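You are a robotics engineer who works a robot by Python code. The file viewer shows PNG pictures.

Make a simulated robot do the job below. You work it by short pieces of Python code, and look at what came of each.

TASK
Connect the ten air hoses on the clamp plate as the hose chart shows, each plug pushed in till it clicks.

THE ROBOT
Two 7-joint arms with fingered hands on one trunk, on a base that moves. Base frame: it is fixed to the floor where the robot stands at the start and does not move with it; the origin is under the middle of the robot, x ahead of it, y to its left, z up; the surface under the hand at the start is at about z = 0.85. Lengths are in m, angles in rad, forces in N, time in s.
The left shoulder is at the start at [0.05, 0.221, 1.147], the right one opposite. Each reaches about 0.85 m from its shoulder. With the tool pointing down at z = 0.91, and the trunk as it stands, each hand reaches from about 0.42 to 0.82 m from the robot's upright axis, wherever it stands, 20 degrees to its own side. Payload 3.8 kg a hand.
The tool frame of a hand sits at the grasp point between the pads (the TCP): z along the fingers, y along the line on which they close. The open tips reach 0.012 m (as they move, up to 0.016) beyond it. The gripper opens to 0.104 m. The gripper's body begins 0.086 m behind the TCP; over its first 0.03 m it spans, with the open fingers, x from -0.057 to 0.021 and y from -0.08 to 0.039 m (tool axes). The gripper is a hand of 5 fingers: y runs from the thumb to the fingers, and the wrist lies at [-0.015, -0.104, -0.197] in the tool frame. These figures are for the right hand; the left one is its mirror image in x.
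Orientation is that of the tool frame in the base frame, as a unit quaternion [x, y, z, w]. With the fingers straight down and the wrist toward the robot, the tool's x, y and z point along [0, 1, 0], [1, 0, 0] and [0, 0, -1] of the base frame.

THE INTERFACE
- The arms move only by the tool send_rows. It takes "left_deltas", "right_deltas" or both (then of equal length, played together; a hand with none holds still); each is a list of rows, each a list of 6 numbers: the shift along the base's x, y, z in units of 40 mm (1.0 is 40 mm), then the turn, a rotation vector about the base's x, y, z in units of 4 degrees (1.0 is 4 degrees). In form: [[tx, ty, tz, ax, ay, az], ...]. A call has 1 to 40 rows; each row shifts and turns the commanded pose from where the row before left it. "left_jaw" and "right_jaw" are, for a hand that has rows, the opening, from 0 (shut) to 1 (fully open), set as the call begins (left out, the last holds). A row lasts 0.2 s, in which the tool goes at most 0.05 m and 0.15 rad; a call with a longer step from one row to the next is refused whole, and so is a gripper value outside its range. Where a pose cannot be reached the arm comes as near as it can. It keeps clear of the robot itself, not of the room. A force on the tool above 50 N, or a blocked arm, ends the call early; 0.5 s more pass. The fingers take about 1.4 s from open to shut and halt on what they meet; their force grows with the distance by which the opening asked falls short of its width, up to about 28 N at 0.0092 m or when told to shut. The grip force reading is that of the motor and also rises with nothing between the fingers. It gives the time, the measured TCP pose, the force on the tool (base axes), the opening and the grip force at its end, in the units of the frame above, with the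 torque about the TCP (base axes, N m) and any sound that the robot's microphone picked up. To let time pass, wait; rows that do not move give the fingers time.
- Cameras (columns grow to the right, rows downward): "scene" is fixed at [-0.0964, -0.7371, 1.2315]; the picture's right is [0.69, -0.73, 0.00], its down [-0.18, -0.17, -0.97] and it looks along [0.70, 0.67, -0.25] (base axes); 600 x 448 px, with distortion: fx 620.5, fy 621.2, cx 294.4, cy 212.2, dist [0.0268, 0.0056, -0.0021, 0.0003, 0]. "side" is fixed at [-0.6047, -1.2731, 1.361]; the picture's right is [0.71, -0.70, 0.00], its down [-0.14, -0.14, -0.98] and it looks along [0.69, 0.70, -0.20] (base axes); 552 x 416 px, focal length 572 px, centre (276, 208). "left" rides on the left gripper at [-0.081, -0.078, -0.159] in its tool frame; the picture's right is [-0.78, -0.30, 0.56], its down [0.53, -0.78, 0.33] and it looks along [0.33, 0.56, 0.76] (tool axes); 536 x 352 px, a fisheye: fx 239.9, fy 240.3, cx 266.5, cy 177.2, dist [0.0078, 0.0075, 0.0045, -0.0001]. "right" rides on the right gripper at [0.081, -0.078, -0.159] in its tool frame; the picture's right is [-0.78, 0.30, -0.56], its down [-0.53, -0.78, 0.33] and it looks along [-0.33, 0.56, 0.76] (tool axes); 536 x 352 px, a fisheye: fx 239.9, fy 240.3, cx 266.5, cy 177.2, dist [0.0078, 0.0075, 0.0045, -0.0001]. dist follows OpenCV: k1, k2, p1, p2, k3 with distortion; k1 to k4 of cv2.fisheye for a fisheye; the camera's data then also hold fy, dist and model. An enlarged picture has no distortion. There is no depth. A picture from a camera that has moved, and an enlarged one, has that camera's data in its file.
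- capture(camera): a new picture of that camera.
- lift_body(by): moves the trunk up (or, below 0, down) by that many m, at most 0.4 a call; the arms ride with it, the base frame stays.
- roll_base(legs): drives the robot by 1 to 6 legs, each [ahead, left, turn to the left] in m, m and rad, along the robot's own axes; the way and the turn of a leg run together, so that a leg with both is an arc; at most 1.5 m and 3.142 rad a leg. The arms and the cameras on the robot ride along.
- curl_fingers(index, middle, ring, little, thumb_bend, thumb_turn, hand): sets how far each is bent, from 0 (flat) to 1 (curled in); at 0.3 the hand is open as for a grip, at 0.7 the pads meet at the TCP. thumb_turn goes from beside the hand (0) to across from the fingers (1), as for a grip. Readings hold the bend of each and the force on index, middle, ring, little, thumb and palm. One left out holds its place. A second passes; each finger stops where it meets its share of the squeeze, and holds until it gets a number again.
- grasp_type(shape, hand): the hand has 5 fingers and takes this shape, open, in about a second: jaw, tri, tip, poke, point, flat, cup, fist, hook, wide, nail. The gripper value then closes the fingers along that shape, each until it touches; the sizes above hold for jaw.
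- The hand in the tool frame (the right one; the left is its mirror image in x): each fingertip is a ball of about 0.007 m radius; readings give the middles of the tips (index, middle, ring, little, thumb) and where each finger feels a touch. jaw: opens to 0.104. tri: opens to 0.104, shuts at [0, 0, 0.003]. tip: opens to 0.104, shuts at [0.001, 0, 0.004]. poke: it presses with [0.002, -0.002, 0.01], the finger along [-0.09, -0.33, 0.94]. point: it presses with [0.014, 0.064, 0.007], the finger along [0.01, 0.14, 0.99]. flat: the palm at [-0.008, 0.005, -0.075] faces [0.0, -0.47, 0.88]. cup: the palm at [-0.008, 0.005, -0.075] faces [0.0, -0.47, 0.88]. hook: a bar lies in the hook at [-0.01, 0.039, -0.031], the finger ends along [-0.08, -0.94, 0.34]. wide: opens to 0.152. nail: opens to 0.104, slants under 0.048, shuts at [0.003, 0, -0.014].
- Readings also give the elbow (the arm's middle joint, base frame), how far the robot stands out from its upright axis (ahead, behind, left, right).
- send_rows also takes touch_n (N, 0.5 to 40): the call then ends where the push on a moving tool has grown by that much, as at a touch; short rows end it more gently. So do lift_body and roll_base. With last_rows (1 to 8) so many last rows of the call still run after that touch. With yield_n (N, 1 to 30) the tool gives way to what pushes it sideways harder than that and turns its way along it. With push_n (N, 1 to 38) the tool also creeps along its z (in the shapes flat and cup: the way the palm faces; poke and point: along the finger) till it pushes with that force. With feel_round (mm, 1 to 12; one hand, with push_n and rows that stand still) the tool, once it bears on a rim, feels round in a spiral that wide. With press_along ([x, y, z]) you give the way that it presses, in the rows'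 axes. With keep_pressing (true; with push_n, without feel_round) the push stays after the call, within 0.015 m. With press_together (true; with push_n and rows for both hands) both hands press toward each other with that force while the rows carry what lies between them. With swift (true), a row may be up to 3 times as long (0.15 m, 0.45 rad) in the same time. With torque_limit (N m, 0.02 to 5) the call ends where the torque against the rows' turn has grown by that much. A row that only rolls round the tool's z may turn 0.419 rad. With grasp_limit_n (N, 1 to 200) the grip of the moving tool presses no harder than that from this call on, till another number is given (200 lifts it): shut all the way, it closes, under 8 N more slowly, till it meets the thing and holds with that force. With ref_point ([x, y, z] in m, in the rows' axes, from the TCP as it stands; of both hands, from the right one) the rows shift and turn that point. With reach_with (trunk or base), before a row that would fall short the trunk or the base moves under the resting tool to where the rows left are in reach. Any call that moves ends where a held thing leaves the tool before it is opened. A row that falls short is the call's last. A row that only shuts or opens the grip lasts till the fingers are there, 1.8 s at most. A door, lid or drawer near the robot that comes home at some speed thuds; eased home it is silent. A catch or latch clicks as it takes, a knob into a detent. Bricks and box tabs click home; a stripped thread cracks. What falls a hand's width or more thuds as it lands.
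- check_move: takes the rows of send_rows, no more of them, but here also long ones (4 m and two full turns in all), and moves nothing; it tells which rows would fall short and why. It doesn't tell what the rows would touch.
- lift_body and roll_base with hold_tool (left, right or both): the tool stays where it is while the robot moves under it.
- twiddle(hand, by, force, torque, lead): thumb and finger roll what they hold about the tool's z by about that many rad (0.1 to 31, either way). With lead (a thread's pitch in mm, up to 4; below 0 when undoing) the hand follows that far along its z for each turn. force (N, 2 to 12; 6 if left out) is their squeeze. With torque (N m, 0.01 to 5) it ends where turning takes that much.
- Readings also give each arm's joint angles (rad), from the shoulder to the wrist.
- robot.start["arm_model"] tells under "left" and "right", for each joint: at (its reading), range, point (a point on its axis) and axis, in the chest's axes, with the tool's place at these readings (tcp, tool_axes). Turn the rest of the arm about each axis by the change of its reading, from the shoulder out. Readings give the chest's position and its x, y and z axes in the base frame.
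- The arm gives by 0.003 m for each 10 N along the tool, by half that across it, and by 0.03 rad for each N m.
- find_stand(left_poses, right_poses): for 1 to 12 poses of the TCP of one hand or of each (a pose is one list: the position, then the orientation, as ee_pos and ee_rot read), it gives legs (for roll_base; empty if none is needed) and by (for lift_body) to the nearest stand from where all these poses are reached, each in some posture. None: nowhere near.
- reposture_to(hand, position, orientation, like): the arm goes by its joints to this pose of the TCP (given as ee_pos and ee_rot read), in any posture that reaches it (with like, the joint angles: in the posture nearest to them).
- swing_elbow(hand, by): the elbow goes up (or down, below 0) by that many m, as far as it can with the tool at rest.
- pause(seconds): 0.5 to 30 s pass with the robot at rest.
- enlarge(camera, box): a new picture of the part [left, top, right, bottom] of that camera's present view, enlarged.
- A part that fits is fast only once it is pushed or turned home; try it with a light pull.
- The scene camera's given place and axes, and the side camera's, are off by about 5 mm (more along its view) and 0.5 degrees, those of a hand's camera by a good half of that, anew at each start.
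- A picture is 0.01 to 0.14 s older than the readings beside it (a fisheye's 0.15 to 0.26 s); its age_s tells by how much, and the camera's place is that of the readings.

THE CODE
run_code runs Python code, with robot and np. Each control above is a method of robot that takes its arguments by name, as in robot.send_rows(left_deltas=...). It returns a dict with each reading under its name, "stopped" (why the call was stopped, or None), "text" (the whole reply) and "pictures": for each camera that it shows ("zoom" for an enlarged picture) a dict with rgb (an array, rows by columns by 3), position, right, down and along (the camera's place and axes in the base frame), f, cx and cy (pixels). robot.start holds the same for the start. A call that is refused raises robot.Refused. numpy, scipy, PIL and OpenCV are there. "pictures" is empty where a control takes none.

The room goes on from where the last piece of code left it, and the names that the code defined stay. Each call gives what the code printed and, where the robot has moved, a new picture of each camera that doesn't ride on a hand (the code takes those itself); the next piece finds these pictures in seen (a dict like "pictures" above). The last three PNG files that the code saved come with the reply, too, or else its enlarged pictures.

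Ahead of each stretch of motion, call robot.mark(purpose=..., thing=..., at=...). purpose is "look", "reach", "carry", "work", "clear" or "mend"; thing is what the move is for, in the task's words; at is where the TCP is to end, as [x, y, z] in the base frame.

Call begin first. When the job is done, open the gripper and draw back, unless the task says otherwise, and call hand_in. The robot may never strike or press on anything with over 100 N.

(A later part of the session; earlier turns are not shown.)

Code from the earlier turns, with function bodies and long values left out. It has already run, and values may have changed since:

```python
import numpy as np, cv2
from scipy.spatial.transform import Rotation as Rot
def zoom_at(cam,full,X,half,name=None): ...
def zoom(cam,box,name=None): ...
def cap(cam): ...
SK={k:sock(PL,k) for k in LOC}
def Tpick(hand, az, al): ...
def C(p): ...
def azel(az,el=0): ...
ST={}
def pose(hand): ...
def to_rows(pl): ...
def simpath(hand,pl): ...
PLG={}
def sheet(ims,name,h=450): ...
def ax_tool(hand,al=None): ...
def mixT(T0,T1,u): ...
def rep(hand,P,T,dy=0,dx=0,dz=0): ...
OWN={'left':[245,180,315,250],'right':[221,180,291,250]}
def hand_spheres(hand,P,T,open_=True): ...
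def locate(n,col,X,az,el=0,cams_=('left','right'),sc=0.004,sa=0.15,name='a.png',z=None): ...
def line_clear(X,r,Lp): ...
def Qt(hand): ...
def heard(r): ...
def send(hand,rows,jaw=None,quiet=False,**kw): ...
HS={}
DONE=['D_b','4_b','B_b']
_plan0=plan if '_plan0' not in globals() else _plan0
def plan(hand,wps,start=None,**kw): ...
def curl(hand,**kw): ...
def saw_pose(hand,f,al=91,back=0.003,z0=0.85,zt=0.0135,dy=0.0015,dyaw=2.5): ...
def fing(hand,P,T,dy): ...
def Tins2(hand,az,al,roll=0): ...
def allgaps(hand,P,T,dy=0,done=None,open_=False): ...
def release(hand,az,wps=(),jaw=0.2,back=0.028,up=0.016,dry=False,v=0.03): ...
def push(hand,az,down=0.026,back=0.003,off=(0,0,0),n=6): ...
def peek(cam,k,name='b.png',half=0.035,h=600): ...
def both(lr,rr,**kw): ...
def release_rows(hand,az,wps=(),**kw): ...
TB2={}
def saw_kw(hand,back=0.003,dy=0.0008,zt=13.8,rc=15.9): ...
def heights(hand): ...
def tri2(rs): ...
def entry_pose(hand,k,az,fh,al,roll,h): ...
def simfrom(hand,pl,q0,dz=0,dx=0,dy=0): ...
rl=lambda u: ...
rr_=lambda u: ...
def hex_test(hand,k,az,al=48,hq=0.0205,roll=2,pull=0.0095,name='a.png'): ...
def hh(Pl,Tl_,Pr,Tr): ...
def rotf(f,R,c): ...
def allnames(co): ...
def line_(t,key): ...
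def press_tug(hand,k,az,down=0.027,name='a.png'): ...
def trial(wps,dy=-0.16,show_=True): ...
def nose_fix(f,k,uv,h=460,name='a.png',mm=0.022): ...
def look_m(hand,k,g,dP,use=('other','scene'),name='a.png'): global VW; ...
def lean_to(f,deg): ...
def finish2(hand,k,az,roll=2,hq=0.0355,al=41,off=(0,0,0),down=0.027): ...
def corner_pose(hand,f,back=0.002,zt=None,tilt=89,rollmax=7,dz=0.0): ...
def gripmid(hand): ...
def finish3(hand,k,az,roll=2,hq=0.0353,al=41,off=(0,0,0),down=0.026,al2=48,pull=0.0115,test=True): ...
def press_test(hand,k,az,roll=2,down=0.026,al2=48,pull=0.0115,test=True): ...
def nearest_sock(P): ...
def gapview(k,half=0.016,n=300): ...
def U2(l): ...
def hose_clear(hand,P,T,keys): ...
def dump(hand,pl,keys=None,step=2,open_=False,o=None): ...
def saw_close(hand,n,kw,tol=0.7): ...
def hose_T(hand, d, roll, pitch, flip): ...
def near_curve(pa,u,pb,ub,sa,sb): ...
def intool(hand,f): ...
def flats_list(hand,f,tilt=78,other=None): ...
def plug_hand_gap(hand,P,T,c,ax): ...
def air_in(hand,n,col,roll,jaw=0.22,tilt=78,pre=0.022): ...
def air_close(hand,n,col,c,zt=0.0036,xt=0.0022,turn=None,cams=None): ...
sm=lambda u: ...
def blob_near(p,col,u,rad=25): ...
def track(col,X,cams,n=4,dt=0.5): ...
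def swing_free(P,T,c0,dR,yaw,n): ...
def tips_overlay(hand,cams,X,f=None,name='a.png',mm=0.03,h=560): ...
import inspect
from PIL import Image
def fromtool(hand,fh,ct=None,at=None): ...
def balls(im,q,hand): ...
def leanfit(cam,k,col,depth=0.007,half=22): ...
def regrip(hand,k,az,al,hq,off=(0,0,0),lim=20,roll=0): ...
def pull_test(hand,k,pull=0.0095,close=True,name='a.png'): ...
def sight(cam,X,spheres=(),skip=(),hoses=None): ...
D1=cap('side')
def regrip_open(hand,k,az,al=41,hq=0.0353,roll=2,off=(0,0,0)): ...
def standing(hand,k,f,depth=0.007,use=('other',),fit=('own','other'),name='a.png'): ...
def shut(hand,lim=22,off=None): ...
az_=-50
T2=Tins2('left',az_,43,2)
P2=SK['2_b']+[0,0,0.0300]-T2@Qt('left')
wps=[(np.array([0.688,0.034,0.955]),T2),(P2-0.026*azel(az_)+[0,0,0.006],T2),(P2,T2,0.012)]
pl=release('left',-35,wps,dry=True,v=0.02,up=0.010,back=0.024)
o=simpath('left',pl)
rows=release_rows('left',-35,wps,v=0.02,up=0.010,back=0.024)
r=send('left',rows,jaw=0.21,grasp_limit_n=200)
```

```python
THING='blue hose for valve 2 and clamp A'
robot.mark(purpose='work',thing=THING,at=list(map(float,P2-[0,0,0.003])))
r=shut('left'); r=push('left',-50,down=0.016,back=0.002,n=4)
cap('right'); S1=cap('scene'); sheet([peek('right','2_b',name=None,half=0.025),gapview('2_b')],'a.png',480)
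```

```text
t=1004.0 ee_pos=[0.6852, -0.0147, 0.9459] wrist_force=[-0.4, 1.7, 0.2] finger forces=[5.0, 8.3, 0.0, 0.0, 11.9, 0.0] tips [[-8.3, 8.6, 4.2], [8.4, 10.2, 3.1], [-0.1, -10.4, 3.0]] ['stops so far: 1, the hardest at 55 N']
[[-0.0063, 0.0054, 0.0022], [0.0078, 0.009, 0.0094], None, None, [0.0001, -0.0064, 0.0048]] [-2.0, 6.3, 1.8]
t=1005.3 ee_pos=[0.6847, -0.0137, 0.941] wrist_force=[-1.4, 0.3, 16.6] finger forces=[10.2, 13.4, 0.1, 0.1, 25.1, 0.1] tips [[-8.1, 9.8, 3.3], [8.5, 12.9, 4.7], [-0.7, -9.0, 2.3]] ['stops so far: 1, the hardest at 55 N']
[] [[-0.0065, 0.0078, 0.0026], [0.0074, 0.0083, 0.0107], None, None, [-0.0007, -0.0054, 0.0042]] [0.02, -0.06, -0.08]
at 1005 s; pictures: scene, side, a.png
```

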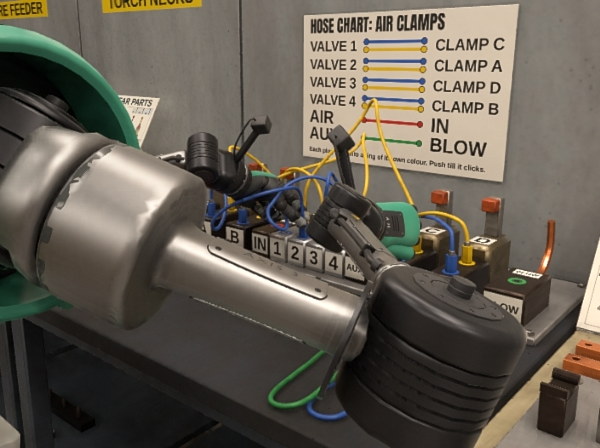

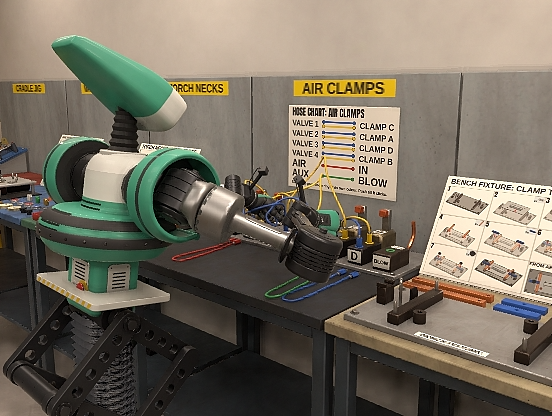

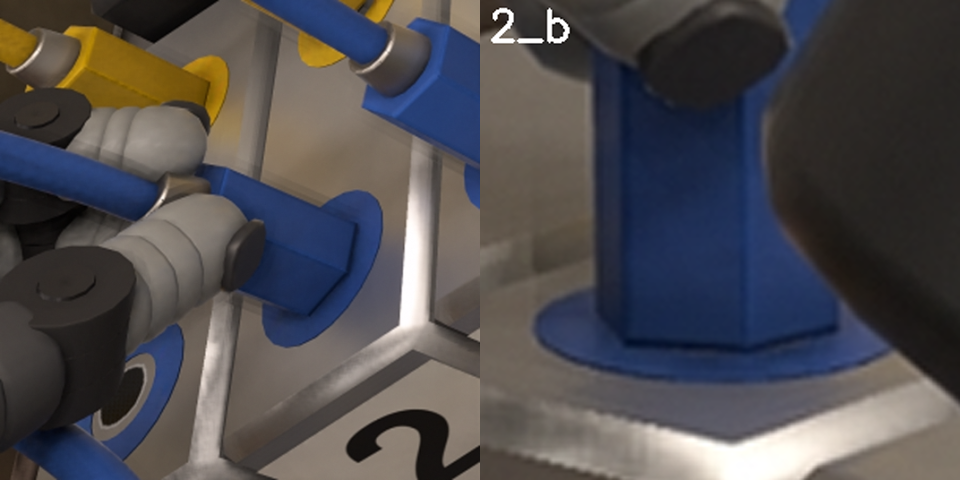

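```python
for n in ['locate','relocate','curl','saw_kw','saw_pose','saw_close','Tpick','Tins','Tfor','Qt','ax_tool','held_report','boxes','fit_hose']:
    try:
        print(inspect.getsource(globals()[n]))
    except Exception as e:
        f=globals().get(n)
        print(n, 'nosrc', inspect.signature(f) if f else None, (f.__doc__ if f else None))
for n in ['gL','gR','b4L','b4R','rL','rR']: print(n,np.round(PLG[n]['c'],4),round(PLG[n]['az'],1))
print({k:v for k,v in TB2.items() if k[0] in('AUX_g','BLOW_g','C_b','1_b','IN_r','AIR_r') and v[0]>0})
```

```text
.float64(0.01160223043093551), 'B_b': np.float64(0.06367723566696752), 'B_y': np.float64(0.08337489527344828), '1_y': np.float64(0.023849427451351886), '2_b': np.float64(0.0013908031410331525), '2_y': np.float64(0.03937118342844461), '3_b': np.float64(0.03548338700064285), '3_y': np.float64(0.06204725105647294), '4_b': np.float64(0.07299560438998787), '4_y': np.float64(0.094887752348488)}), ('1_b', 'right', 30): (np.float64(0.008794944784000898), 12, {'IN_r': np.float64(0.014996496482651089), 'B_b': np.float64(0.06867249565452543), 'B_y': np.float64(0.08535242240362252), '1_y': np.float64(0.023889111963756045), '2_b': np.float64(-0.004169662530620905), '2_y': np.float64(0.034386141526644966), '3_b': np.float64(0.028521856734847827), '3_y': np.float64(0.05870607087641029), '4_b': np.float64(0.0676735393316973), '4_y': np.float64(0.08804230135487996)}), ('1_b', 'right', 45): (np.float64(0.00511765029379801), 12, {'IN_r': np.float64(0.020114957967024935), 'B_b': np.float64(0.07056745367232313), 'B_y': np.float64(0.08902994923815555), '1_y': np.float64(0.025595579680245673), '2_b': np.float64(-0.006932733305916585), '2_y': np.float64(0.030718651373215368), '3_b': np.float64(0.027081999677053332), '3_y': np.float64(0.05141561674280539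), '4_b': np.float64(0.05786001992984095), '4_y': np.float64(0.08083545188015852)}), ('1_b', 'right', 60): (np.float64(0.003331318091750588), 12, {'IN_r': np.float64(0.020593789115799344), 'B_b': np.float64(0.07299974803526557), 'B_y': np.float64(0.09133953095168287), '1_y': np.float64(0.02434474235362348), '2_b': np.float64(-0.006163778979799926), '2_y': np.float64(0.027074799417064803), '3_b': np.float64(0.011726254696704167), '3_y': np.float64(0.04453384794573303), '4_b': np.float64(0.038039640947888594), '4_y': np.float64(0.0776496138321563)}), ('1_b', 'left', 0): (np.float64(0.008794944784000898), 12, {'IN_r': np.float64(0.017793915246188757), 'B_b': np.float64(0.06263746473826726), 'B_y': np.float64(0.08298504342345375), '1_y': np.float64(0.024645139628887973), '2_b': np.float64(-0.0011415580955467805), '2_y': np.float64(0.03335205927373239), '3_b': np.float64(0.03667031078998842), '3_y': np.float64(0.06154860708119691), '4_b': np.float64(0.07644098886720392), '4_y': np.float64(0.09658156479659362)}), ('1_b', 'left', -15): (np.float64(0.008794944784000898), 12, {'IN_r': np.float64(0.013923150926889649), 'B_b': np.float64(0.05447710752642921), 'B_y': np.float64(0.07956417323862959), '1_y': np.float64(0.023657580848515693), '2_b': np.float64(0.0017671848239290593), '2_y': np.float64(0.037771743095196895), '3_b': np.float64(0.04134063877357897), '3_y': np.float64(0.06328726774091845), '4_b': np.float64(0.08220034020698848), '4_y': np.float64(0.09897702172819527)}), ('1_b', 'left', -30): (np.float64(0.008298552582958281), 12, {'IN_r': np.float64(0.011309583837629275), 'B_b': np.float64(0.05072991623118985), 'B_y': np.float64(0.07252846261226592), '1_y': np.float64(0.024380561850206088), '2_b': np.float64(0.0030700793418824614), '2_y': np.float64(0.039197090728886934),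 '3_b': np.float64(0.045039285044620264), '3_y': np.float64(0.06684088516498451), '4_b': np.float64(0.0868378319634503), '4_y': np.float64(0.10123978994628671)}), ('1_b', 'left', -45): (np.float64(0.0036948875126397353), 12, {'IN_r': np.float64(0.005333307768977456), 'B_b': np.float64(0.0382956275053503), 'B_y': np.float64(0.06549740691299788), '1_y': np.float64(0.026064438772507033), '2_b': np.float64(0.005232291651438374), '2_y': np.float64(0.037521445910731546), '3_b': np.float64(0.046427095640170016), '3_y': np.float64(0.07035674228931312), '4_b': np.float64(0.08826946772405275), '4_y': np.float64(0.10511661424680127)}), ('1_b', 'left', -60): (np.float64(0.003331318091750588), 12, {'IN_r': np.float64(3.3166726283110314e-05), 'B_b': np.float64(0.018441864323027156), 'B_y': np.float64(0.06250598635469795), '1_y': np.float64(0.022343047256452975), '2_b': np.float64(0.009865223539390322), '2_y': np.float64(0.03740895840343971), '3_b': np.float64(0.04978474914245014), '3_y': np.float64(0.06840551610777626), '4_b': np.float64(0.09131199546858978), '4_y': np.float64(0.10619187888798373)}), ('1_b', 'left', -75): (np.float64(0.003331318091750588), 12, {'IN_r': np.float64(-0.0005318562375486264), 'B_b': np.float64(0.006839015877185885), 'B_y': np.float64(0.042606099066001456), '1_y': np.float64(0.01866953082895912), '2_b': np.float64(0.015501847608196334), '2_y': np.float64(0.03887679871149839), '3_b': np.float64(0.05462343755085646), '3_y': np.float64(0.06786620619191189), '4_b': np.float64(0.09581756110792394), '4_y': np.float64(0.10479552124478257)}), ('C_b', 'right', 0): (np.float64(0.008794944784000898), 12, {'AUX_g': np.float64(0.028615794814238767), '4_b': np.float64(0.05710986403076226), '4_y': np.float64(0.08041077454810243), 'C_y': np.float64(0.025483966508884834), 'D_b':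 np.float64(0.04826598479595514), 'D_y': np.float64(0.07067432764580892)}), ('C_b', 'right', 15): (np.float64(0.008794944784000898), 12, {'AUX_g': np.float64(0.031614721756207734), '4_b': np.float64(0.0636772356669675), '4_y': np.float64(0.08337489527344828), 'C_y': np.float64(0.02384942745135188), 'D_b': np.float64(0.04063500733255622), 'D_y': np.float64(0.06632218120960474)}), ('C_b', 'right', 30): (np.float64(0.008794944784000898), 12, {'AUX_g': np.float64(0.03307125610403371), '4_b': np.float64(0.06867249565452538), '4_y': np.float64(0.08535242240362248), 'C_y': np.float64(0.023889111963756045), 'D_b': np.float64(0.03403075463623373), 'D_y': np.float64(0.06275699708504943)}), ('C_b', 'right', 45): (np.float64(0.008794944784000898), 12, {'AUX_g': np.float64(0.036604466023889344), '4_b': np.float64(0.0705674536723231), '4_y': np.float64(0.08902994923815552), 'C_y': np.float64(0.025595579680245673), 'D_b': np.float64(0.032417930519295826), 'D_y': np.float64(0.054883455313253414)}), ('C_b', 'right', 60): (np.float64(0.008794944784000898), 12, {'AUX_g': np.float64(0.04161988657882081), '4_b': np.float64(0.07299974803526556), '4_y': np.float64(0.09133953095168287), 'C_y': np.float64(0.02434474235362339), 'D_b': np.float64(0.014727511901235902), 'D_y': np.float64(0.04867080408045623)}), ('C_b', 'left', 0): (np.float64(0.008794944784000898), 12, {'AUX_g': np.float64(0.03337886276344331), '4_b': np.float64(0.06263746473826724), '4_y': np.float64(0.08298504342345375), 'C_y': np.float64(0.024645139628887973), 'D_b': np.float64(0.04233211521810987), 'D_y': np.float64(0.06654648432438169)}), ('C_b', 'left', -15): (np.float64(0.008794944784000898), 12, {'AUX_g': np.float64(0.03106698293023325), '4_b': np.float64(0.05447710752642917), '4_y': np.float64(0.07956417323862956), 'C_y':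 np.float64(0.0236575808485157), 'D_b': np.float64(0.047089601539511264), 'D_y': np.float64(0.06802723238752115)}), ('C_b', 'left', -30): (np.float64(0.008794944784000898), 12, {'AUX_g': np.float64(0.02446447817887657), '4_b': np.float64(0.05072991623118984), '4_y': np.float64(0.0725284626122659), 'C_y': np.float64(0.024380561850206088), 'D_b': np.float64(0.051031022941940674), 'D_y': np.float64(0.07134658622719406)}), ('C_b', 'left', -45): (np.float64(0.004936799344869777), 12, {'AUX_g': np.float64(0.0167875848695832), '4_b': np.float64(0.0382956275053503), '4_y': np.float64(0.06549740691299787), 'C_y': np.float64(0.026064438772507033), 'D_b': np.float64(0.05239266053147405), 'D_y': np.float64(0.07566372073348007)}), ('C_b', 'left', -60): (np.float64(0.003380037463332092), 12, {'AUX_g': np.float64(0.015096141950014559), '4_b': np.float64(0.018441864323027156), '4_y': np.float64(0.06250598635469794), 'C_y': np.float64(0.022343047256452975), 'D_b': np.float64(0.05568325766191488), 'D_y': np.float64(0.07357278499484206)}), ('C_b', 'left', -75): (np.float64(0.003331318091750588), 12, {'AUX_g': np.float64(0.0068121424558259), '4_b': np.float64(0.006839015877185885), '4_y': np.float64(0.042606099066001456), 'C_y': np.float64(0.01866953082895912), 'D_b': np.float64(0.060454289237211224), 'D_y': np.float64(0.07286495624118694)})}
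at 1005 s; pictures: none, as the robot has not moved
```

```python
def fake(hand,tilt=92,back=0.003):
    a=ax_tool(hand,tilt); return dict(at=a,ct=Qt(hand)+back*a)
for k,hand,azs in (('AUX_g','right',(0,10,20,30,40,50)),('AUX_g','left',(-10,-25,-40)),('BLOW_g','right',(20,35,50,65))):
  for az_ in azs:
    s=''
    for al_,ro_ in ((62,4),(62,10),(67,4),(67,10)):
        Pe,Te=entry_pose(hand,k,az_,fake(hand),al_,ro_,-0.003); s+=' %s'%allgaps(hand,Pe,Te,0.002)
    T2=Tins2(hand,az_,48,2); P2_=SK[k]+[0,0,0.0205]-T2@Qt(hand); b=rep(hand,Pe,Te)
    print(k,hand,az_,s,'test',allgaps(hand,P2_,T2,0.008),b and b[1],{k_:v for k_,v in zip(HS,hose_clear(hand,Pe,Te,list(HS))) if v<10})
```

```text
AUX_g right 0  [10 -2  1 -4] [11 -1 -4 -8] [11 -6 -1 -3] [12 -5 -6 -7] test [ 7 13  5  0] 0.24 {'4Bb': -10}
AUX_g right 10  [10 -2  4  2] [11 -1 -1 -2] [11 -6  4  4] [12 -5 -1  0] test [ 7 11  8  7] 0.37 {'4Bb': 1}
AUX_g right 20  [10 -2  8  7] [11 -1  3  4] [11 -5  8  9] [12 -4  4  6] test [ 7 11 11 12] 0.41 {'4Bb': 6}
AUX_g right 30  [10  0 10 11] [11  0  6  8] [11 -3 10 13] [12 -3  6 10] test [ 7  9 15 17] 0.49 {}
AUX_g right 40  [10  0 12 14] [11  2  8 12] [11 -4 13 16] [12 -2  9 13] test [ 7  8 18 21] 0.64 {}
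AUX_g right 50  [10 -1 14 17] [11  0 10 15] [11 -4 15 19] [12 -3 12 17] test [ 7  8 18 18] 0.79 {}
AUX_g left -10  [10 -2 -3 -8] [11 -1  1 -4] [11 -6 -6 -9] [12 -5 -2 -5] test [  7  10  -6 -11] 0.08 {'4Bb': -3}
AUX_g left -25  [ 10  -2  -9 -11] [ 11  -1  -6 -10] [ 11  -6 -10 -10] [ 12  -5  -8 -13] test [ 7  8 -6 -7] 0.27 {'4Bb': -11}
AUX_g left -40  [ 10  -2 -17  -5] [ 11  -1 -16  -8] [ 11  -6 -17  -1] [ 12  -5 -17  -5] test [  7   8 -11  -7] 0.39 {'4Bb': -9}
BLOW_g right 20  [10 -2 52 54] [11 -1 48 51] [11 -6 52 56] [12 -5 49 52] test [ 7 10 56 59] 0.83 {}
BLOW_g right 35  [10  0 55 59] [11  0 52 56] [11 -4 57 60] [12 -3 54 58] test [ 7 13 62 66] 0.95 {}
BLOW_g right 50  [10  3 58 63] [11  2 56 61] [11  0 59 64] [12 -1 57 62] test [ 7 13 67 72] 0.6 {}
BLOW_g right 65  [10  7 58 64] [11  6 56 62] [11  5 59 65] [12  5 58 64] test [ 7 13 70 75] 0.52 {}
at 1005 s; pictures: none, as the robot has not moved
```

```python
for az_ in (30,36,42,50):
    print(az_,[(al_,ro_,int(allgaps('right',*entry_pose('right','AUX_g',az_,fake('right'),al_,ro_,-0.003),0.002)[1])) for al_ in (58,60,62,64) for ro_ in (4,8)])
Pe,Te=entry_pose('right','AUX_g',38,fake('right'),61,6,0.009); XR,rR=hand_spheres('right',Pe,Te,open_=False)
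Pp,Tp=saw_pose('right',PLG['gL'],al=100,zt=0.036)
res=[]
for x in (0.50,0.54,0.58,0.62):
  for y in (-0.08,-0.03,0.02,0.08,0.14):
    for z in (0.93,0.97,1.02,1.07,1.1):
      for az_ in (-30,-45,-60,-75):
        for al_ in (50,65,80):
            T=Tins2('left',az_,al_,0); P=np.array([x,y,z]); cam=P+T@np.array([-0.081,-0.078,-0.159]); X=SK['AUX_g']+[0,0,0.008]; ok=True
            for X_ in (X,PLG['gL']['c']):
                v=T.T@(X_-cam); v/=np.linalg.norm(v); ang=np.degrees(np.arccos(v@np.array([0.33,0.56,0.76]))); u=v@np.array([-0.78,-0.30,0.56]); w=v@np.array([0.53,-0.78,0.33])
                if ang>58 or abs(np.radians(ang)*w/np.hypot(u,w)*240)>162: ok=False
            if not ok: continue
            hc=min(hose_clear('left',P,T,['4Bb','2Ab']))
            if hc<12: continue
            SL=hand_spheres('left',P,T); s=sight(cam,X,[(XR,rR),SL]); s2=sight(cam,PLG['gL']['c'],[SL])
            res.append((int(min(s)),x,y,z,az_,al_,np.round(cam,2).tolist(),s.tolist(),int(min(s2)),hc,int(1000*hh(P,T,Pe,Te)),round(float(np.linalg.norm(X-cam)),2)))
res.sort(key=lambda t:-t[0])
for r_ in res[:25]: print(r_)
print('scene',sight(S1['position'],SK['AUX_g']+[0,0,0.008],[(XR,rR)]),'side',sight(D1['position'],SK['AUX_g']+[0,0,0.008],[(XR,rR)]))
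```

```text
30 [(58, 4, 3), (58, 8, 3), (60, 4, 1), (60, 8, 1), (62, 4, 0), (62, 8, 0), (64, 4, -1), (64, 8, -1)]
36 [(58, 4, 4), (58, 8, 4), (60, 4, 3), (60, 8, 3), (62, 4, 1), (62, 8, 1), (64, 4, 0), (64, 8, 0)]
42 [(58, 4, 3), (58, 8, 4), (60, 4, 2), (60, 8, 3), (62, 4, 0), (62, 8, 1), (64, 4, -2), (64, 8, -1)]
50 [(58, 4, 2), (58, 8, 2), (60, 4, 0), (60, 8, 1), (62, 4, -1), (62, 8, 0), (64, 4, -2), (64, 8, -2)]
code587:13: RuntimeWarning: invalid value encountered in arccos
  v=T.T@(X_-cam); v/=np.linalg.norm(v); ang=np.degrees(np.arccos(v@np.array([0.33,0.56,0.76]))); u=v@np.array([-0.78,-0.30,0.56]); w=v@np.array([0.53,-0.78,0.33])
(13, 0.5, -0.08, 0.93, -75, 80, [0.39, 0.04, 1.04], [13, 25, 13, 20], 10, 79, 59, 0.4)
(13, 0.5, -0.03, 0.93, -60, 80, [0.36, 0.05, 1.04], [14, 37, 13, 20], 33, 63, 96, 0.43)
(12, 0.5, -0.03, 0.93, -45, 80, [0.34, 0.02, 1.04], [12, 48, 17, 25], 41, 76, 92, 0.42)
(12, 0.5, -0.03, 0.97, -60, 80, [0.36, 0.05, 1.08], [12, 21, 12, 19], 23, 46, 76, 0.44)
(12, 0.5, 0.02, 0.93, -45, 65, [0.37, 0.04, 1.07], [12, 47, 13, 19], 43, 44, 133, 0.43)
(12, 0.5, 0.02, 0.93, -45, 80, [0.34, 0.07, 1.04], [14, 50, 12, 20], 45, 49, 132, 0.45)
(12, 0.5, 0.02, 0.97, -45, 80, [0.34, 0.07, 1.08], [13, 40, 12, 19], 47, 26, 116, 0.46)
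(12, 0.54, -0.08, 0.93, -60, 80, [0.4, 0.0, 1.04], [12, 25, 15, 22], 24, 64, 57, 0.37)
(12, 0.54, -0.03, 0.93, -45, 80, [0.38, 0.02, 1.04], [12, 43, 15, 22], 37, 54, 88, 0.39)
(12, 0.54, -0.03, 0.93, -60, 65, [0.42, 0.03, 1.07], [12, 42, 12, 18], 39, 35, 92, 0.38)
(12, 0.58, -0.08, 0.93, -60, 80, [0.44, 0.0, 1.04], [12, 22, 13, 19], 34, 42, 52, 0.34)
(11, 0.5, -0.08, 0.93, -60, 80, [0.36, 0.0, 1.04], [11, 29, 17, 25], 17, 91, 63, 0.41)
(11, 0.5, -0.03, 0.93, -60, 65, [0.38, 0.03, 1.07], [11, 46, 14, 20], 42, 57, 97, 0.41)
(11, 0.5, 0.02, 0.93, -60, 50, [0.4, 0.04, 1.09], [11, 45, 12, 17], 43, 26, 138, 0.41)
(11, 0.5, 0.02, 0.97, -45, 65, [0.37, 0.04, 1.11], [11, 49, 14, 18], 46, 24, 116, 0.44)
(11, 0.5, 0.02, 1.02, -45, 80, [0.34, 0.07, 1.13], [11, 23, 13, 17], 41, 23, 108, 0.48)
(11, 0.54, -0.08, 0.93, -75, 65, [0.44, 0.01, 1.07], [11, 34, 14, 19], 32, 43, 56, 0.35)
(11, 0.54, -0.03, 0.97, -45, 80, [0.38, 0.02, 1.08], [11, 29, 15, 21], 40, 30, 66, 0.4)
(11, 0.54, 0.02, 0.93, -45, 65, [0.41, 0.04, 1.07], [13, 43, 11, 17], 39, 16, 129, 0.39)
(10, 0.5, -0.08, 0.93, -75, 65, [0.4, 0.01, 1.07], [10, 38, 16, 21], 33, 71, 59, 0.39)
(10, 0.5, -0.08, 0.97, -60, 80, [0.36, 0.0, 1.08], [10, 11, 17, 23], 7, 70, 37, 0.42)
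(10, 0.5, -0.03, 0.93, -30, 80, [0.34, -0.03, 1.04], [10, 46, 21, 29], 37, 85, 89, 0.42)
(10, 0.5, -0.03, 0.93, -75, 50, [0.41, 0.02, 1.09], [10, 43, 14, 19], 42, 41, 97, 0.39)
(10, 0.5, -0.03, 0.93, -75, 65, [0.4, 0.06, 1.07], [13, 46, 10, 16], 44, 43, 97, 0.41)
(10, 0.5, -0.03, 0.97, -45, 80, [0.34, 0.02, 1.08], [10, 35, 17, 23], 39, 60, 71, 0.44)
scene [-8 44 52] side [-7 53 60]
at 1005 s; pictures: none, as the robot has not moved
```

```python
THING='green hose for AUX and BLOW'
S1=cap('scene'); D1=cap('side')
f=locate('gL','g',PLG['gL']['c'],PLG['gL']['az'],cams_=('right',),z=0.0005,name='a.png')
print(np.round(np.degrees(Rot.from_matrix(Tins2('right',196,-10)@Tpick('right',16,100).T).as_rotvec()),1))
P,T=pose('left'); Tv=Tins2('left',-45,78,0); Pv=np.array([0.50,0.025,1.025])
wpsL=[(P-0.10*T[:,2]+[0,0,-0.004],T),(np.array([0.612,0.066,1.062]),mixT(T,Tv,0.15)),(np.array([0.55,0.055,1.085]),mixT(T,Tv,0.55)),(Pv+[0.0,0.003,0.035],mixT(T,Tv,0.9)),(Pv,Tv)]
pll=release('left',-50,wpsL,dry=True,v=0.03,back=0.02,up=0.018)
for p_,t_ in pll[0]: print(np.round(p_,3),allgaps('left',p_,t_,0.008,done=[d for d in DONE if d!='2_b']),hose_clear('left',p_,t_,['4Bb','2Ab']))
o=simpath('left',pll); print(np.round(o[-1][0],2),max(x[1] for x in o))
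Ph,Th=saw_pose('right',PLG['gL'],al=100,zt=0.036,dyaw=1.0,dy=0.0006)
plr=plan('right',[(np.array([0.61,-0.222,0.985]),Tins2('right',75,32)),(np.array([0.592,-0.228,0.95]),Tins2('right',135,2)),(Ph+[0,0,0.015],Th),(Ph,Th,0.015)],v=0.03,w=0.135)
o=simpath('right',plr); print(len(plr[0]),max(x[1] for x in o)); 
for (p_,t_),x in zip(plr[0][::2],o[::2]): print(np.round(p_,3),np.round(x[0],2),allgaps('right',p_,t_,0.008))
```

```text
gL [ 0.5803 -0.2244  0.8568] az 16.9 el 0.4 roll 59 cost -56.2 
[(56.2, [0.0, 0.0, 0.0]), (56.0, [-0.0, -0.0, -0.1]), (55.9, [-0.0, -0.0, -0.1]), (36.1, [0.1, -0.1, 0.1])]
[  5.5 -19.2   0. ]
[ 0.681 -0.009  0.945] [18 23 30 29] [-9, -25]
[0.671 0.003 0.96 ] [33 39 46 40] [-3, -32]
[0.656 0.018 0.981] [54 62 69 60] [-5, -16]
[0.643 0.033 1.003] [76 87 86 74] [2, -7]
[0.63  0.047 1.026] [101 113  98  85] [27, 0]
[0.617 0.058 1.049] [126 139 115 101] [46, 11]
[0.597 0.062 1.066] [148 161 136 122] [52, 20]
[0.571 0.058 1.077] [168 180 159 146] [58, 28]
[0.544 0.05  1.078] [182 194 178 166] [64, 26]
[0.52  0.039 1.07 ] [190 184 192 182] [63, 28]
[0.505 0.03  1.051] [185 162 196 188] [62, 26]
[0.5   0.026 1.033] [167 142 193 187] [60, 24]
[0.5   0.025 1.025] [158 133 190 184] [59, 22]
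[ 0.82  1.23 -1.09  2.51 -0.29 -1.08  2.94] 0.015271353519753502
25 2.1305209194107353e-05
[ 0.63  -0.213  0.977] [ 1.06  1.   -1.11  2.02  0.23 -0.79  2.37] [57 72 71 64]
[ 0.623 -0.216  0.98 ] [ 1.23  1.03 -1.2   2.    0.55 -0.81  2.03] [63 82 76 68]
[ 0.615 -0.22   0.983] [ 1.39  1.01 -1.26  1.95  0.86 -0.91  1.66] [71 93 83 74]
[ 0.608 -0.223  0.981] [ 1.47  0.98 -1.29  1.88  1.05 -0.97  1.32] [73 96 88 79]
[ 0.604 -0.224  0.974] [ 1.5   0.97 -1.32  1.83  1.19 -0.92  0.97] [70 91 87 79]
[ 0.6   -0.225  0.966] [ 1.52  0.95 -1.33  1.77  1.33 -0.93  0.61] [67 85 82 74]
[ 0.596 -0.227  0.958] [ 1.53  0.91 -1.34  1.71  1.44 -0.97  0.28] [65 81 81 74]
[ 0.592 -0.228  0.949] [ 1.54  0.87 -1.34  1.64  1.55 -1.02 -0.05] [64 76 82 77]
[ 0.588 -0.227  0.937] [ 1.51  0.81 -1.32  1.5   1.74 -1.11 -0.43] [64 65 83 80]
[ 0.585 -0.227  0.925] [ 1.49  0.71 -1.29  1.33  1.88 -1.26 -0.77] [63 55 85 85]
[ 0.581 -0.226  0.913] [ 1.49  0.59 -1.29  1.12  1.95 -1.44 -1.06] [50 49 88 82]
[ 0.579 -0.225  0.898] [ 1.49  0.46 -1.31  0.91  1.98 -1.6  -1.31] [36 38 77 65]
[ 0.578 -0.225  0.886] [ 1.48  0.44 -1.31  0.87  1.97 -1.62 -1.37] [23 26 68 57]
at 1005 s; pictures: a.png
```

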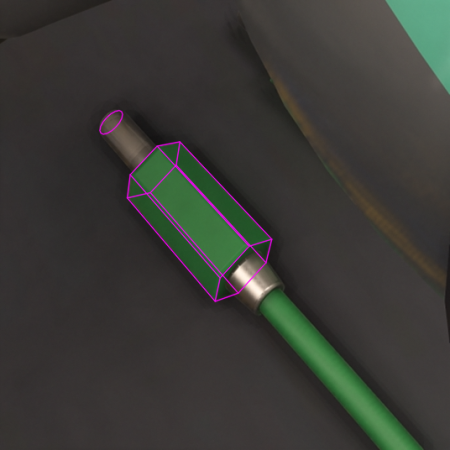

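```python
res=[]
for x in (0.50,0.53,0.56):
  for y in (-0.02,0.01,0.04):
    for z in (0.97,1.0,1.03,1.06):
      for az_ in (-45,-60,-75):
        for al_ in (50,65,78):
            T=Tins2('left',az_,al_,0); P=np.array([x,y,z]); cam=P+T@np.array([-0.081,-0.078,-0.159]); X=SK['AUX_g']+[0,0,0.008]; ok=True
            for X_ in (X,PLG['gL']['c']):
                v=T.T@(X_-cam); v/=np.linalg.norm(v); ang=np.degrees(np.arccos(min(1,v@np.array([0.33,0.56,0.76])))); u=v@np.array([-0.78,-0.30,0.56]); w=v@np.array([0.53,-0.78,0.33])
                if ang>58 or abs(np.radians(ang)*w/np.hypot(u,w)*240)>162: ok=False
            if not ok: continue
            hc=min(hose_clear('left',P,T,['4Bb','2Ab']))
            if hc<12: continue
            SL=hand_spheres('left',P,T); s=sight(cam,X,[(XR,rR),SL]); s2=sight(cam,PLG['gL']['c'],[SL])
            if min(s)<6 or min(s2)<5: continue
            b=rep('left',P,T)
            if b is None or b[1]<0.2: continue
            res.append((int(min(s)),x,y,z,az_,al_,np.round(cam,2).tolist(),s.tolist(),int(min(s2)),hc,int(1000*hh(P,T,Pe,Te)),b[1]))
res.sort(key=lambda t:-t[0])
for r_ in res[:25]: print(r_)
```

```text
(10, 0.53, -0.02, 0.97, -60, 78, [0.39, 0.06, 1.08], [13, 25, 10, 16], 34, 19, 79, 0.22)
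(7, 0.5, -0.02, 0.97, -75, 78, [0.39, 0.09, 1.08], [13, 17, 7, 13], 13, 26, 89, 0.25)
at 1005 s; pictures: none, as the robot has not moved
```

```python
P,T=pose('left'); Tv=Tins2('left',-61,76,0); Pv=np.array([0.53,-0.025,0.965])
wpsL=[(P-0.10*T[:,2]+[0,0,-0.004],T),(np.array([0.612,0.06,1.062]),mixT(T,Tv,0.1)),(np.array([0.555,0.01,1.085]),mixT(T,Tv,0.45)),(np.array([0.528,-0.028,1.04]),mixT(T,Tv,0.8)),(Pv,Tv)]
pll=release('left',-50,wpsL,dry=True,v=0.03,back=0.02,up=0.018)
o=simpath('left',pll)
for (p_,t_),x in zip(pll[0],o): print(np.round(p_,3),hose_clear('left',p_,t_,['4Bb','2Ab']),np.round(x[0],2),round(x[1],4))
plr=plan('right',[(np.array([0.61,-0.222,0.985]),Tins2('right',75,34)),(np.array([0.592,-0.228,0.95]),Tins2('right',135,10)),(Ph+[0,0,0.015],Th),(Ph,Th,0.015)],v=0.03,w=0.14)
n=max(len(pll[0])+2,len(plr[0])); A_=[pll[0][0]]*2+list(pll[0]); A_+= [A_[-1]]*(n-len(A_)); B_=list(plr[0])+[plr[0][-1]]*(n-len(plr[0]))
print(len(plr[0]),[int(1000*hh(*a_,*b_)) for a_,b_ in zip(A_,B_)])
```

```text
[ 0.681 -0.009  0.944] [-9, -25] [ 1.1   0.63 -1.02  1.73  0.33 -1.16  1.94] 0.0001
[0.671 0.002 0.959] [-3, -32] [ 1.1   0.68 -1.    1.79  0.37 -1.18  1.93] 0.0
[0.657 0.018 0.98 ] [-5, -16] [ 1.11  0.74 -0.96  1.87  0.42 -1.22  1.92] 0.0
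[0.643 0.032 1.002] [1, -7] [ 1.12  0.81 -0.93  1.95  0.48 -1.25  1.9 ] 0.0
[0.631 0.044 1.025] [25, -2] [ 1.13  0.87 -0.89  2.01  0.54 -1.26  1.89] 0.0
[0.618 0.052 1.048] [42, 7] [ 1.13  0.92 -0.84  2.07  0.6  -1.27  1.9 ] 0.0
[0.601 0.049 1.065] [43, 16] [ 1.11  0.97 -0.8   2.14  0.63 -1.25  1.93] 0.0
[0.581 0.033 1.075] [38, 19] [ 1.08  0.99 -0.77  2.22  0.62 -1.23  2.01] 0.0
[0.561 0.014 1.078] [35, 23] [ 1.03  1.01 -0.76  2.3   0.57 -1.19  2.09] 0.0
[ 0.546 -0.003  1.069] [24, 21] [ 0.94  1.03 -0.76  2.37  0.47 -1.11  2.19] 0.0
[ 0.535 -0.019  1.048] [20, 21] [ 0.82  1.03 -0.78  2.4   0.3  -1.    2.3 ] 0.0
[ 0.529 -0.026  1.023] [17, 18] [ 0.7   1.03 -0.79  2.39  0.13 -0.89  2.4 ] 0.0
[ 0.529 -0.026  0.994] [18, 16] [ 0.59  1.03 -0.8   2.35 -0.03 -0.77  2.48] 0.0
[ 0.53  -0.025  0.973] [25, 21] [ 0.51  1.01 -0.79  2.3  -0.15 -0.68  2.55] 0.0
[ 0.53  -0.025  0.965] [30, 23] [ 0.48  1.   -0.78  2.28 -0.19 -0.65  2.58] 0.0
24 [170, 173, 177, 188, 190, 198, 214, 235, 247, 237, 223, 206, 189, 176, 167, 162, 157, 154, 151, 150, 150, 150, 151, 152]
at 1005 s; pictures: none, as the robot has not moved
```

```python
robot.mark(purpose='reach',thing=THING,at=list(map(float,Ph)))
r=curl('right',index=.61,middle=.61,ring=.73,thumb_bend=.62,thumb_turn=1)
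lr=release_rows('left',-50,wpsL,v=0.03,back=0.02,up=0.018)
r=both(lr,to_rows(plr),left_jaw=0.22); print(r['stopped'],heard(r),np.round(np.array(ST['right_fingertips'])*1000,1).tolist())
cap('side'); f=locate('gL','g',PLG['gL']['c'],PLG['gL']['az'],cams_=('right','left'),z=0.0005,sc=0.002,sa=0.08)
Image.fromarray(np.hstack([cap('left')['rgb'],cap('right')['rgb']])).save('b.png')
```

```text
t=1007.4 [0.61, 0.61, 0.81, 0.96, 0.61, 1.0] [[5.7, 19.5, 4.5], [-11.1, 18.8, 4.2], [-25.0, -8.9, -26.3], [-0.1, -18.6, 2.7]] [0.1, 0.1, 0.0, 0.0, 0.0, 0.0]
t=1013.4 ee_pos=[0.5302, -0.0247, 0.9652] wrist_force=[0.5, 0.1, 0.5] finger forces=[0.0, 0.0, 0.0, 0.1, 0.1, 0.1] tips [[-9.2, 18.2, 4.0], [9.3, 19.1, 4.1], [0.3, -19.1, 3.4]] ['stops so far: 1, the hardest at 55 N']
t=1013.4 ee_pos=[0.5792, -0.2252, 0.8844] wrist_force=[0.0, 0.0, 0.1] finger forces=[0.1, 0.0, 0.0, 0.1, 0.0, 0.1] tips [[5.7, 19.5, 4.5], [-11.1, 18.8, 4.2], [0.3, -18.1, 3.2]] ['stops so far: 1, the hardest at 55 N']
None [] [[5.7, 19.5, 4.5], [-11.1, 18.8, 4.2], [-27.7, 0.5, -4.4], [-36.3, -7.7, -61.9], [0.3, -18.1, 3.2]]
gL [ 0.5828 -0.2269  0.8569] az 16.0 el 1.1 roll -6 cost -40.3 
[(40.3, [0.0, 0.0, 0.0]), (40.1, [-0.7, 1.2, -1.0]), (39.5, [-0.6, 1.2, -1.0]), (30.3, [-0.2, 0.5, -0.1])]
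at 1013 s; pictures: scene, side, a.png, b.png
```

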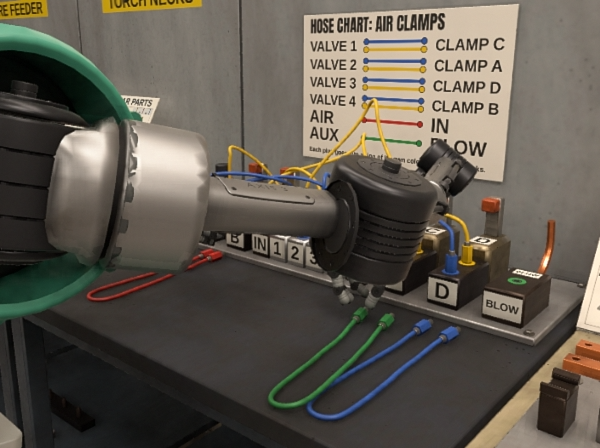

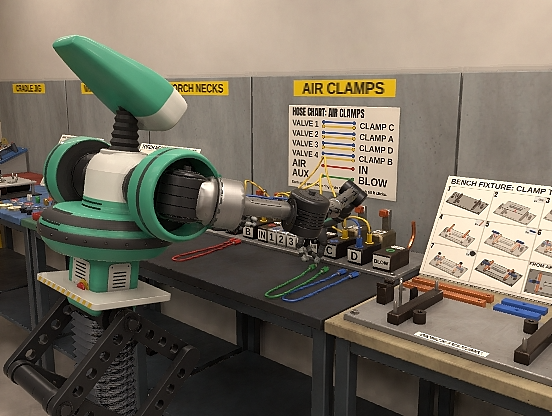

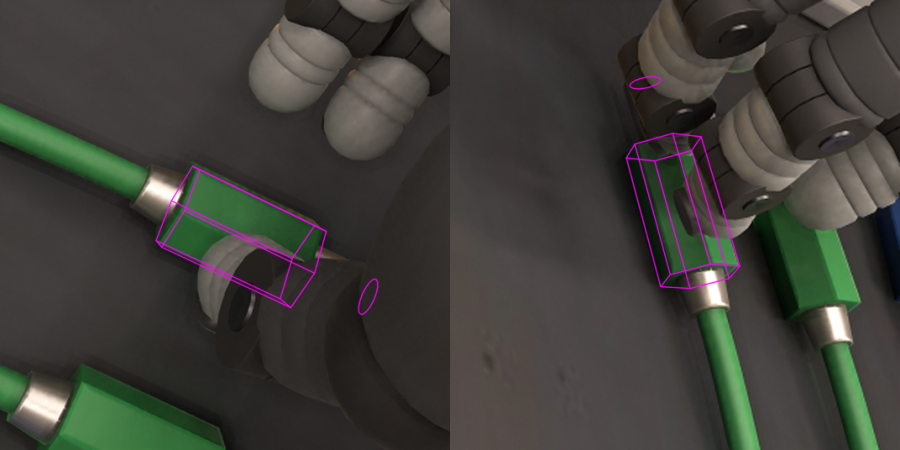

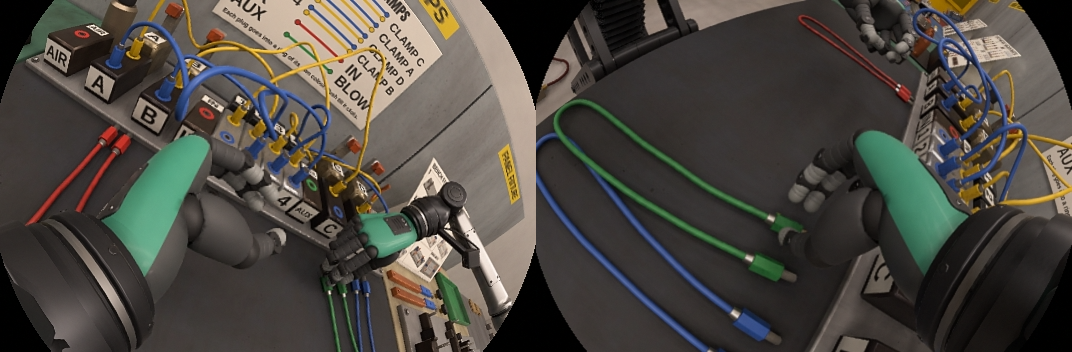

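```python
cap('side'); cap('right')
f=locate('gL','g',[0.5828,-0.2269,0.857],16,cams_=('right',),z=0.0005,sc=0.002,sa=0.08,name='b.png'); fown=f
f=locate('gL','g',[0.5828,-0.2269,0.857],16,cams_=('right','left'),z=0.0005,sc=0.002,sa=0.08)
print(pose('right')[0]); kw=saw_kw('right',back=.003,dy=.0006,zt=14.0,rc=15.3); print(kw)
```

```text
gL [ 0.5832 -0.2267  0.857 ] az 12.7 el 8.6 roll -5 cost -32.5 
[(32.5, [0.0, 0.0, 0.0]), (32.5, [0.1, -0.1, 0.1]), (31.4, [0.0, 0.0, -0.0]), (17.1, [-0.8, 1.3, -3.1])]
gL [ 0.5828 -0.2264  0.8571] az 17.1 el 1.9 roll 60 cost -43.9 
[(43.9, [0.0, 0.0, 0.0]), (43.9, [-0.0, -0.0, 0.0]), (43.9, [-0.0, 0.0, -0.0]), (43.5, [-0.0, 0.0, -0.0])]
[ 0.5792 -0.2252  0.8844]
{'al': 96.42562401844964, 'zt': 0.014, 'back': 0.003, 'dy': 0.0006, 'dyaw': 0.8273758774452321}
at 1013 s; pictures: b.png, a.png
```

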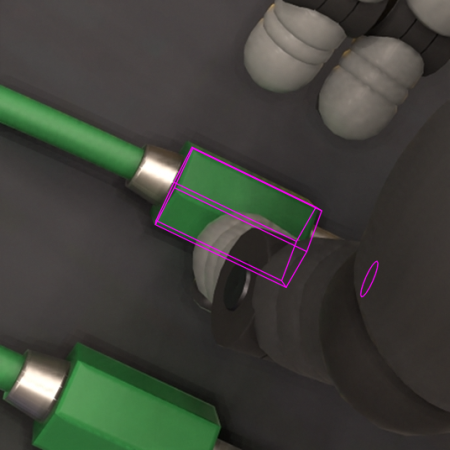

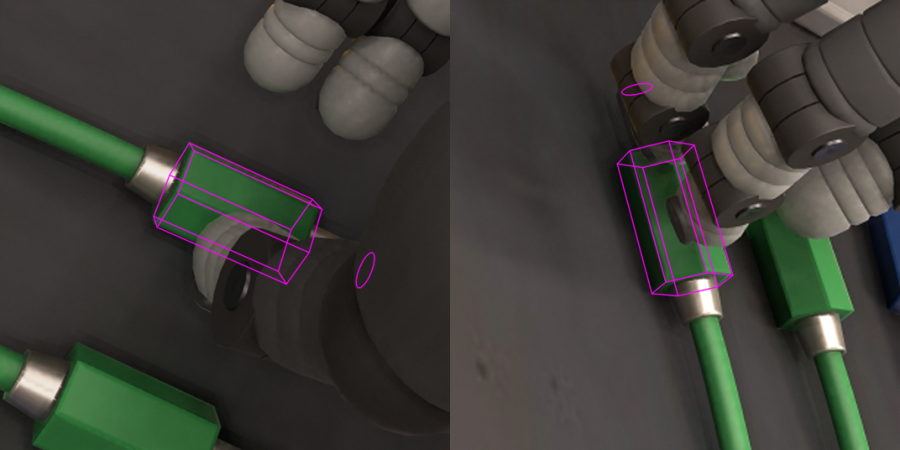

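```python
PLG['gL']['c'][:2]=[0.5829,-0.2266]; PLG['gL']['az']=16.5
o=saw_close('right','gL',kw); print(o)
cap('side'); sheet([zoom('right',OWN['right']),zoom_at('left',C(cap('left')),PLG['gL']['c'],24)],'a.png',450)
```

```text
t=1014.8 ee_pos=[0.5809, -0.2262, 0.8653] wrist_force=[0.6, -0.9, 1.4] finger forces=[0.0, 0.1, 1.5, 0.0, 0.0, 0.0] tips [[5.7, 19.5, 4.5], [-11.1, 18.8, 4.2], [0.3, -18.1, 3.2]] ['stops so far: 1, the hardest at 55 N']
[None, None, [-0.024, -0.0003, 0.0009], None, None]
heights [11.5  9.9 17.2 12.1] touch [None, None, 11.6, None, None] ring [-0.024, -0.0003, 0.0009] [0.0, 0.1, 1.5, 0.0, 0.0, 0.0]
err 1.3
t=1015.5 ee_pos=[0.5802, -0.2269, 0.8631] wrist_force=[0.0, 0.0, 1.1] finger forces=[0.0, 0.1, 1.5, 0.0, 0.0, 0.0] tips [[5.7, 19.5, 4.5], [-11.1, 18.8, 4.2], [0.3, -18.1, 3.2]] ['stops so far: 1, the hardest at 55 N']
heights [ 9.3  7.7 16.1  9.9] touch [None, None, 9.2, None, None] ring [-0.0243, 0.0012, 0.0011] [0.0, 0.1, 1.5, 0.0, 0.0, 0.0]
err -0.9
t=1016.9 [0.61, 0.61, 0.73, 0.96, 0.71, 1.0] [[7.3, 16.8, 6.1], [-12.2, 17.6, 5.6], [-26.7, 1.5, -5.6], [0.2, -8.4, 3.1]] [2.6, 4.3, 1.3, 0.0, 7.5, 0.0]
[[0.0066, 0.0125, 0.008], [-0.0121, 0.0124, 0.008], [-0.0279, 0.0018, 0.0009], None, [-0.002, -0.0043, 0.0071]] [1.9, 2.4, 4.0] [-0.8, -1.8, 3.8] 16.2
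[1.9, 2.4, 4.0]
at 1017 s; pictures: scene, side, a.png
```

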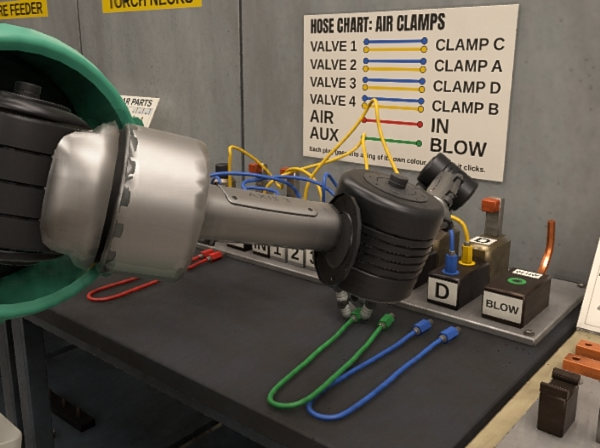

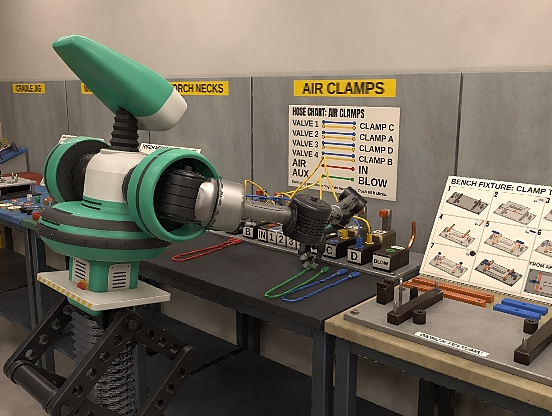

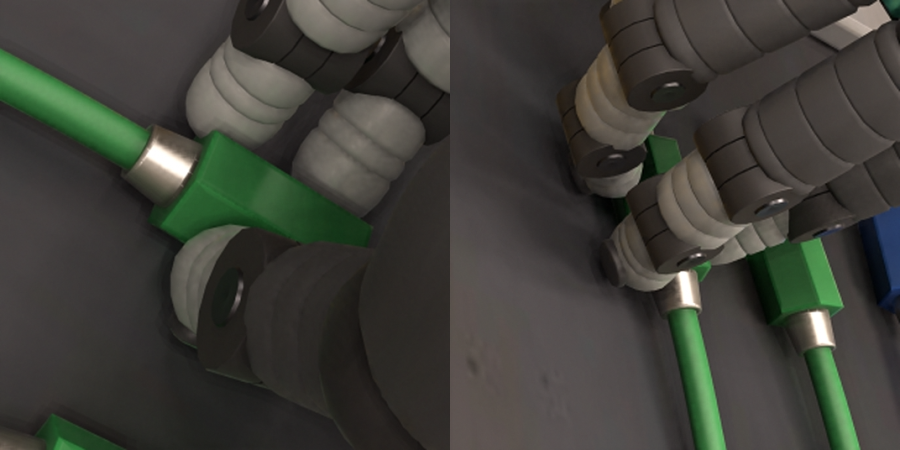

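```python
robot.mark(purpose='mend',thing=THING,at=list(map(float,pose('right')[0]+[0,0,0.01])))
r=curl('right',index=.61,middle=.61,thumb_bend=.62)
P,T=pose('right'); g=dict(PLG['gL']); g['c']=g['c']+0.0038*T[:,1]*[1,1,0]
Ph,Th=saw_pose('right',g,al=100,zt=0.027,dy=0.0006,dyaw=1.5)
r=send('right',to_rows(_plan0('right',[(P+[0,0,0.007],T),(Ph,Th)],v=0.008,w=0.05)))
cap('side'); cap('right'); f=locate('gL','g',g['c'],16.5,cams_=('right','left'),z=0.0004,sc=0.002,sa=0.08); heights('right'); print(np.round(np.array(ST['right_fingertips'])*1000,1).tolist())
```

```text
t=1018.2 [0.6, 0.6, 0.73, 0.96, 0.62, 1.0] [[6.2, 19.0, 4.2], [-10.7, 19.3, 3.6], [-27.2, 0.5, -5.0], [-0.1, -21.5, 4.0]] [0.1, 0.1, 0.5, 0.1, 0.1, 0.0]
t=1019.6 ee_pos=[0.5799, -0.2223, 0.8771] wrist_force=[0.1, 0.4, 0.6] finger forces=[0.0, 0.0, 0.1, 0.0, 0.0, 0.0] tips [[6.2, 19.0, 4.2], [-11.0, 19.4, 3.8], [0.4, -19.2, 3.0]] ['stops so far: 1, the hardest at 55 N']
gL [ 0.5825 -0.2219  0.8567] az 18.3 el 0.1 roll -5 cost -41.1 
[(41.1, [0.0, 0.0, 0.0]), (40.7, [0.0, 0.0, -0.0]), (40.7, [0.0, 0.0, 0.0]), (0.7, [-0.1, 0.1, 0.4])]
heights [24.1 21.5 27.3 24.2] touch [None, None, 21.9, None, None] ring [-0.0282, 0.0044, 0.0003] [0.0, 0.0, 0.1, 0.0, 0.0, 0.0]
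[[6.2, 19.0, 4.2], [-11.0, 19.4, 3.8], [-27.2, 0.5, -5.0], [-36.3, -7.7, -61.9], [0.4, -19.2, 3.0]]
at 1020 s; pictures: scene, side, a.png
```

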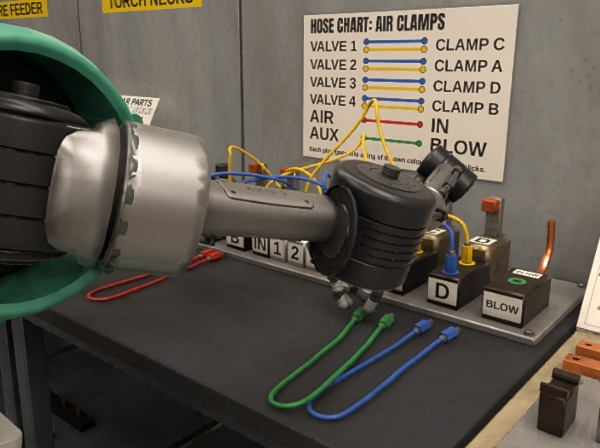

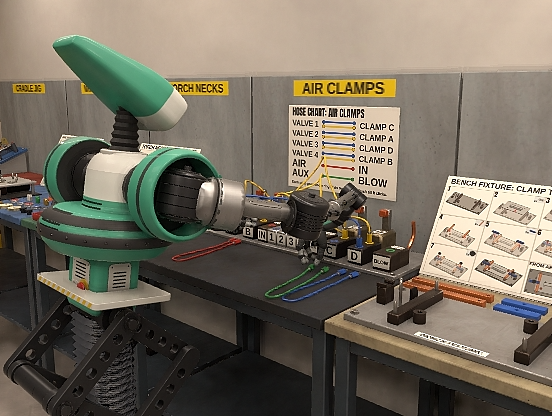

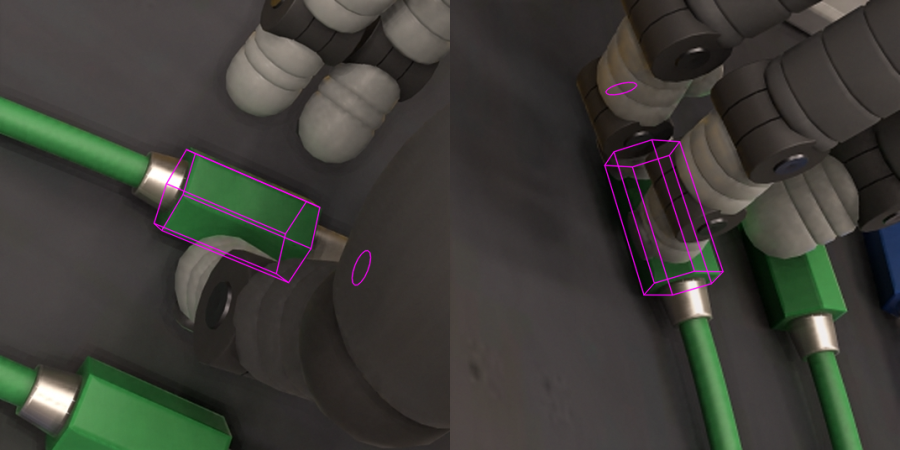

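```python
kw=dict(al=100.5,zt=0.0146,back=0.003,dy=0.0006,dyaw=0.9)
Pg,Tg=saw_pose('right',PLG['gL'],**kw)
robot.mark(purpose='mend',thing=THING,at=list(map(float,Pg)))
r=send('right',to_rows(plan('right',[(Pg+[0,0,0.006],Tg),(Pg,Tg,0.004)],v=0.008,w=0.07))+[[0]*6],grasp_limit_n=13); heights('right'); print(np.round(1000*(pose('right')[0]-Pg),1))
cap('side'); cap('right'); sheet([zoom('right',OWN['right']),zoom_at('left',C(cap('left')),PLG['gL']['c'],24)],'a.png',450)
```

```text
t=1021.3 ee_pos=[0.5801, -0.224, 0.866] wrist_force=[1.3, -0.8, 1.8] finger forces=[0.0, 0.1, 2.5, 0.0, 0.0, 0.0] tips [[6.2, 19.0, 4.2], [-11.0, 19.4, 3.8], [1.3, -18.3, 2.6]] ['stops so far: 1, the hardest at 55 N']
heights [12.9 10.2 16.6 13.7] touch [None, None, 10.3, None, None] ring [-0.0223, 0.0002, 0.0017] [0.0, 0.1, 2.5, 0.0, 0.0, 0.0]
[-0.2 -1.3  1.4]
at 1022 s; pictures: scene, side, a.png
```

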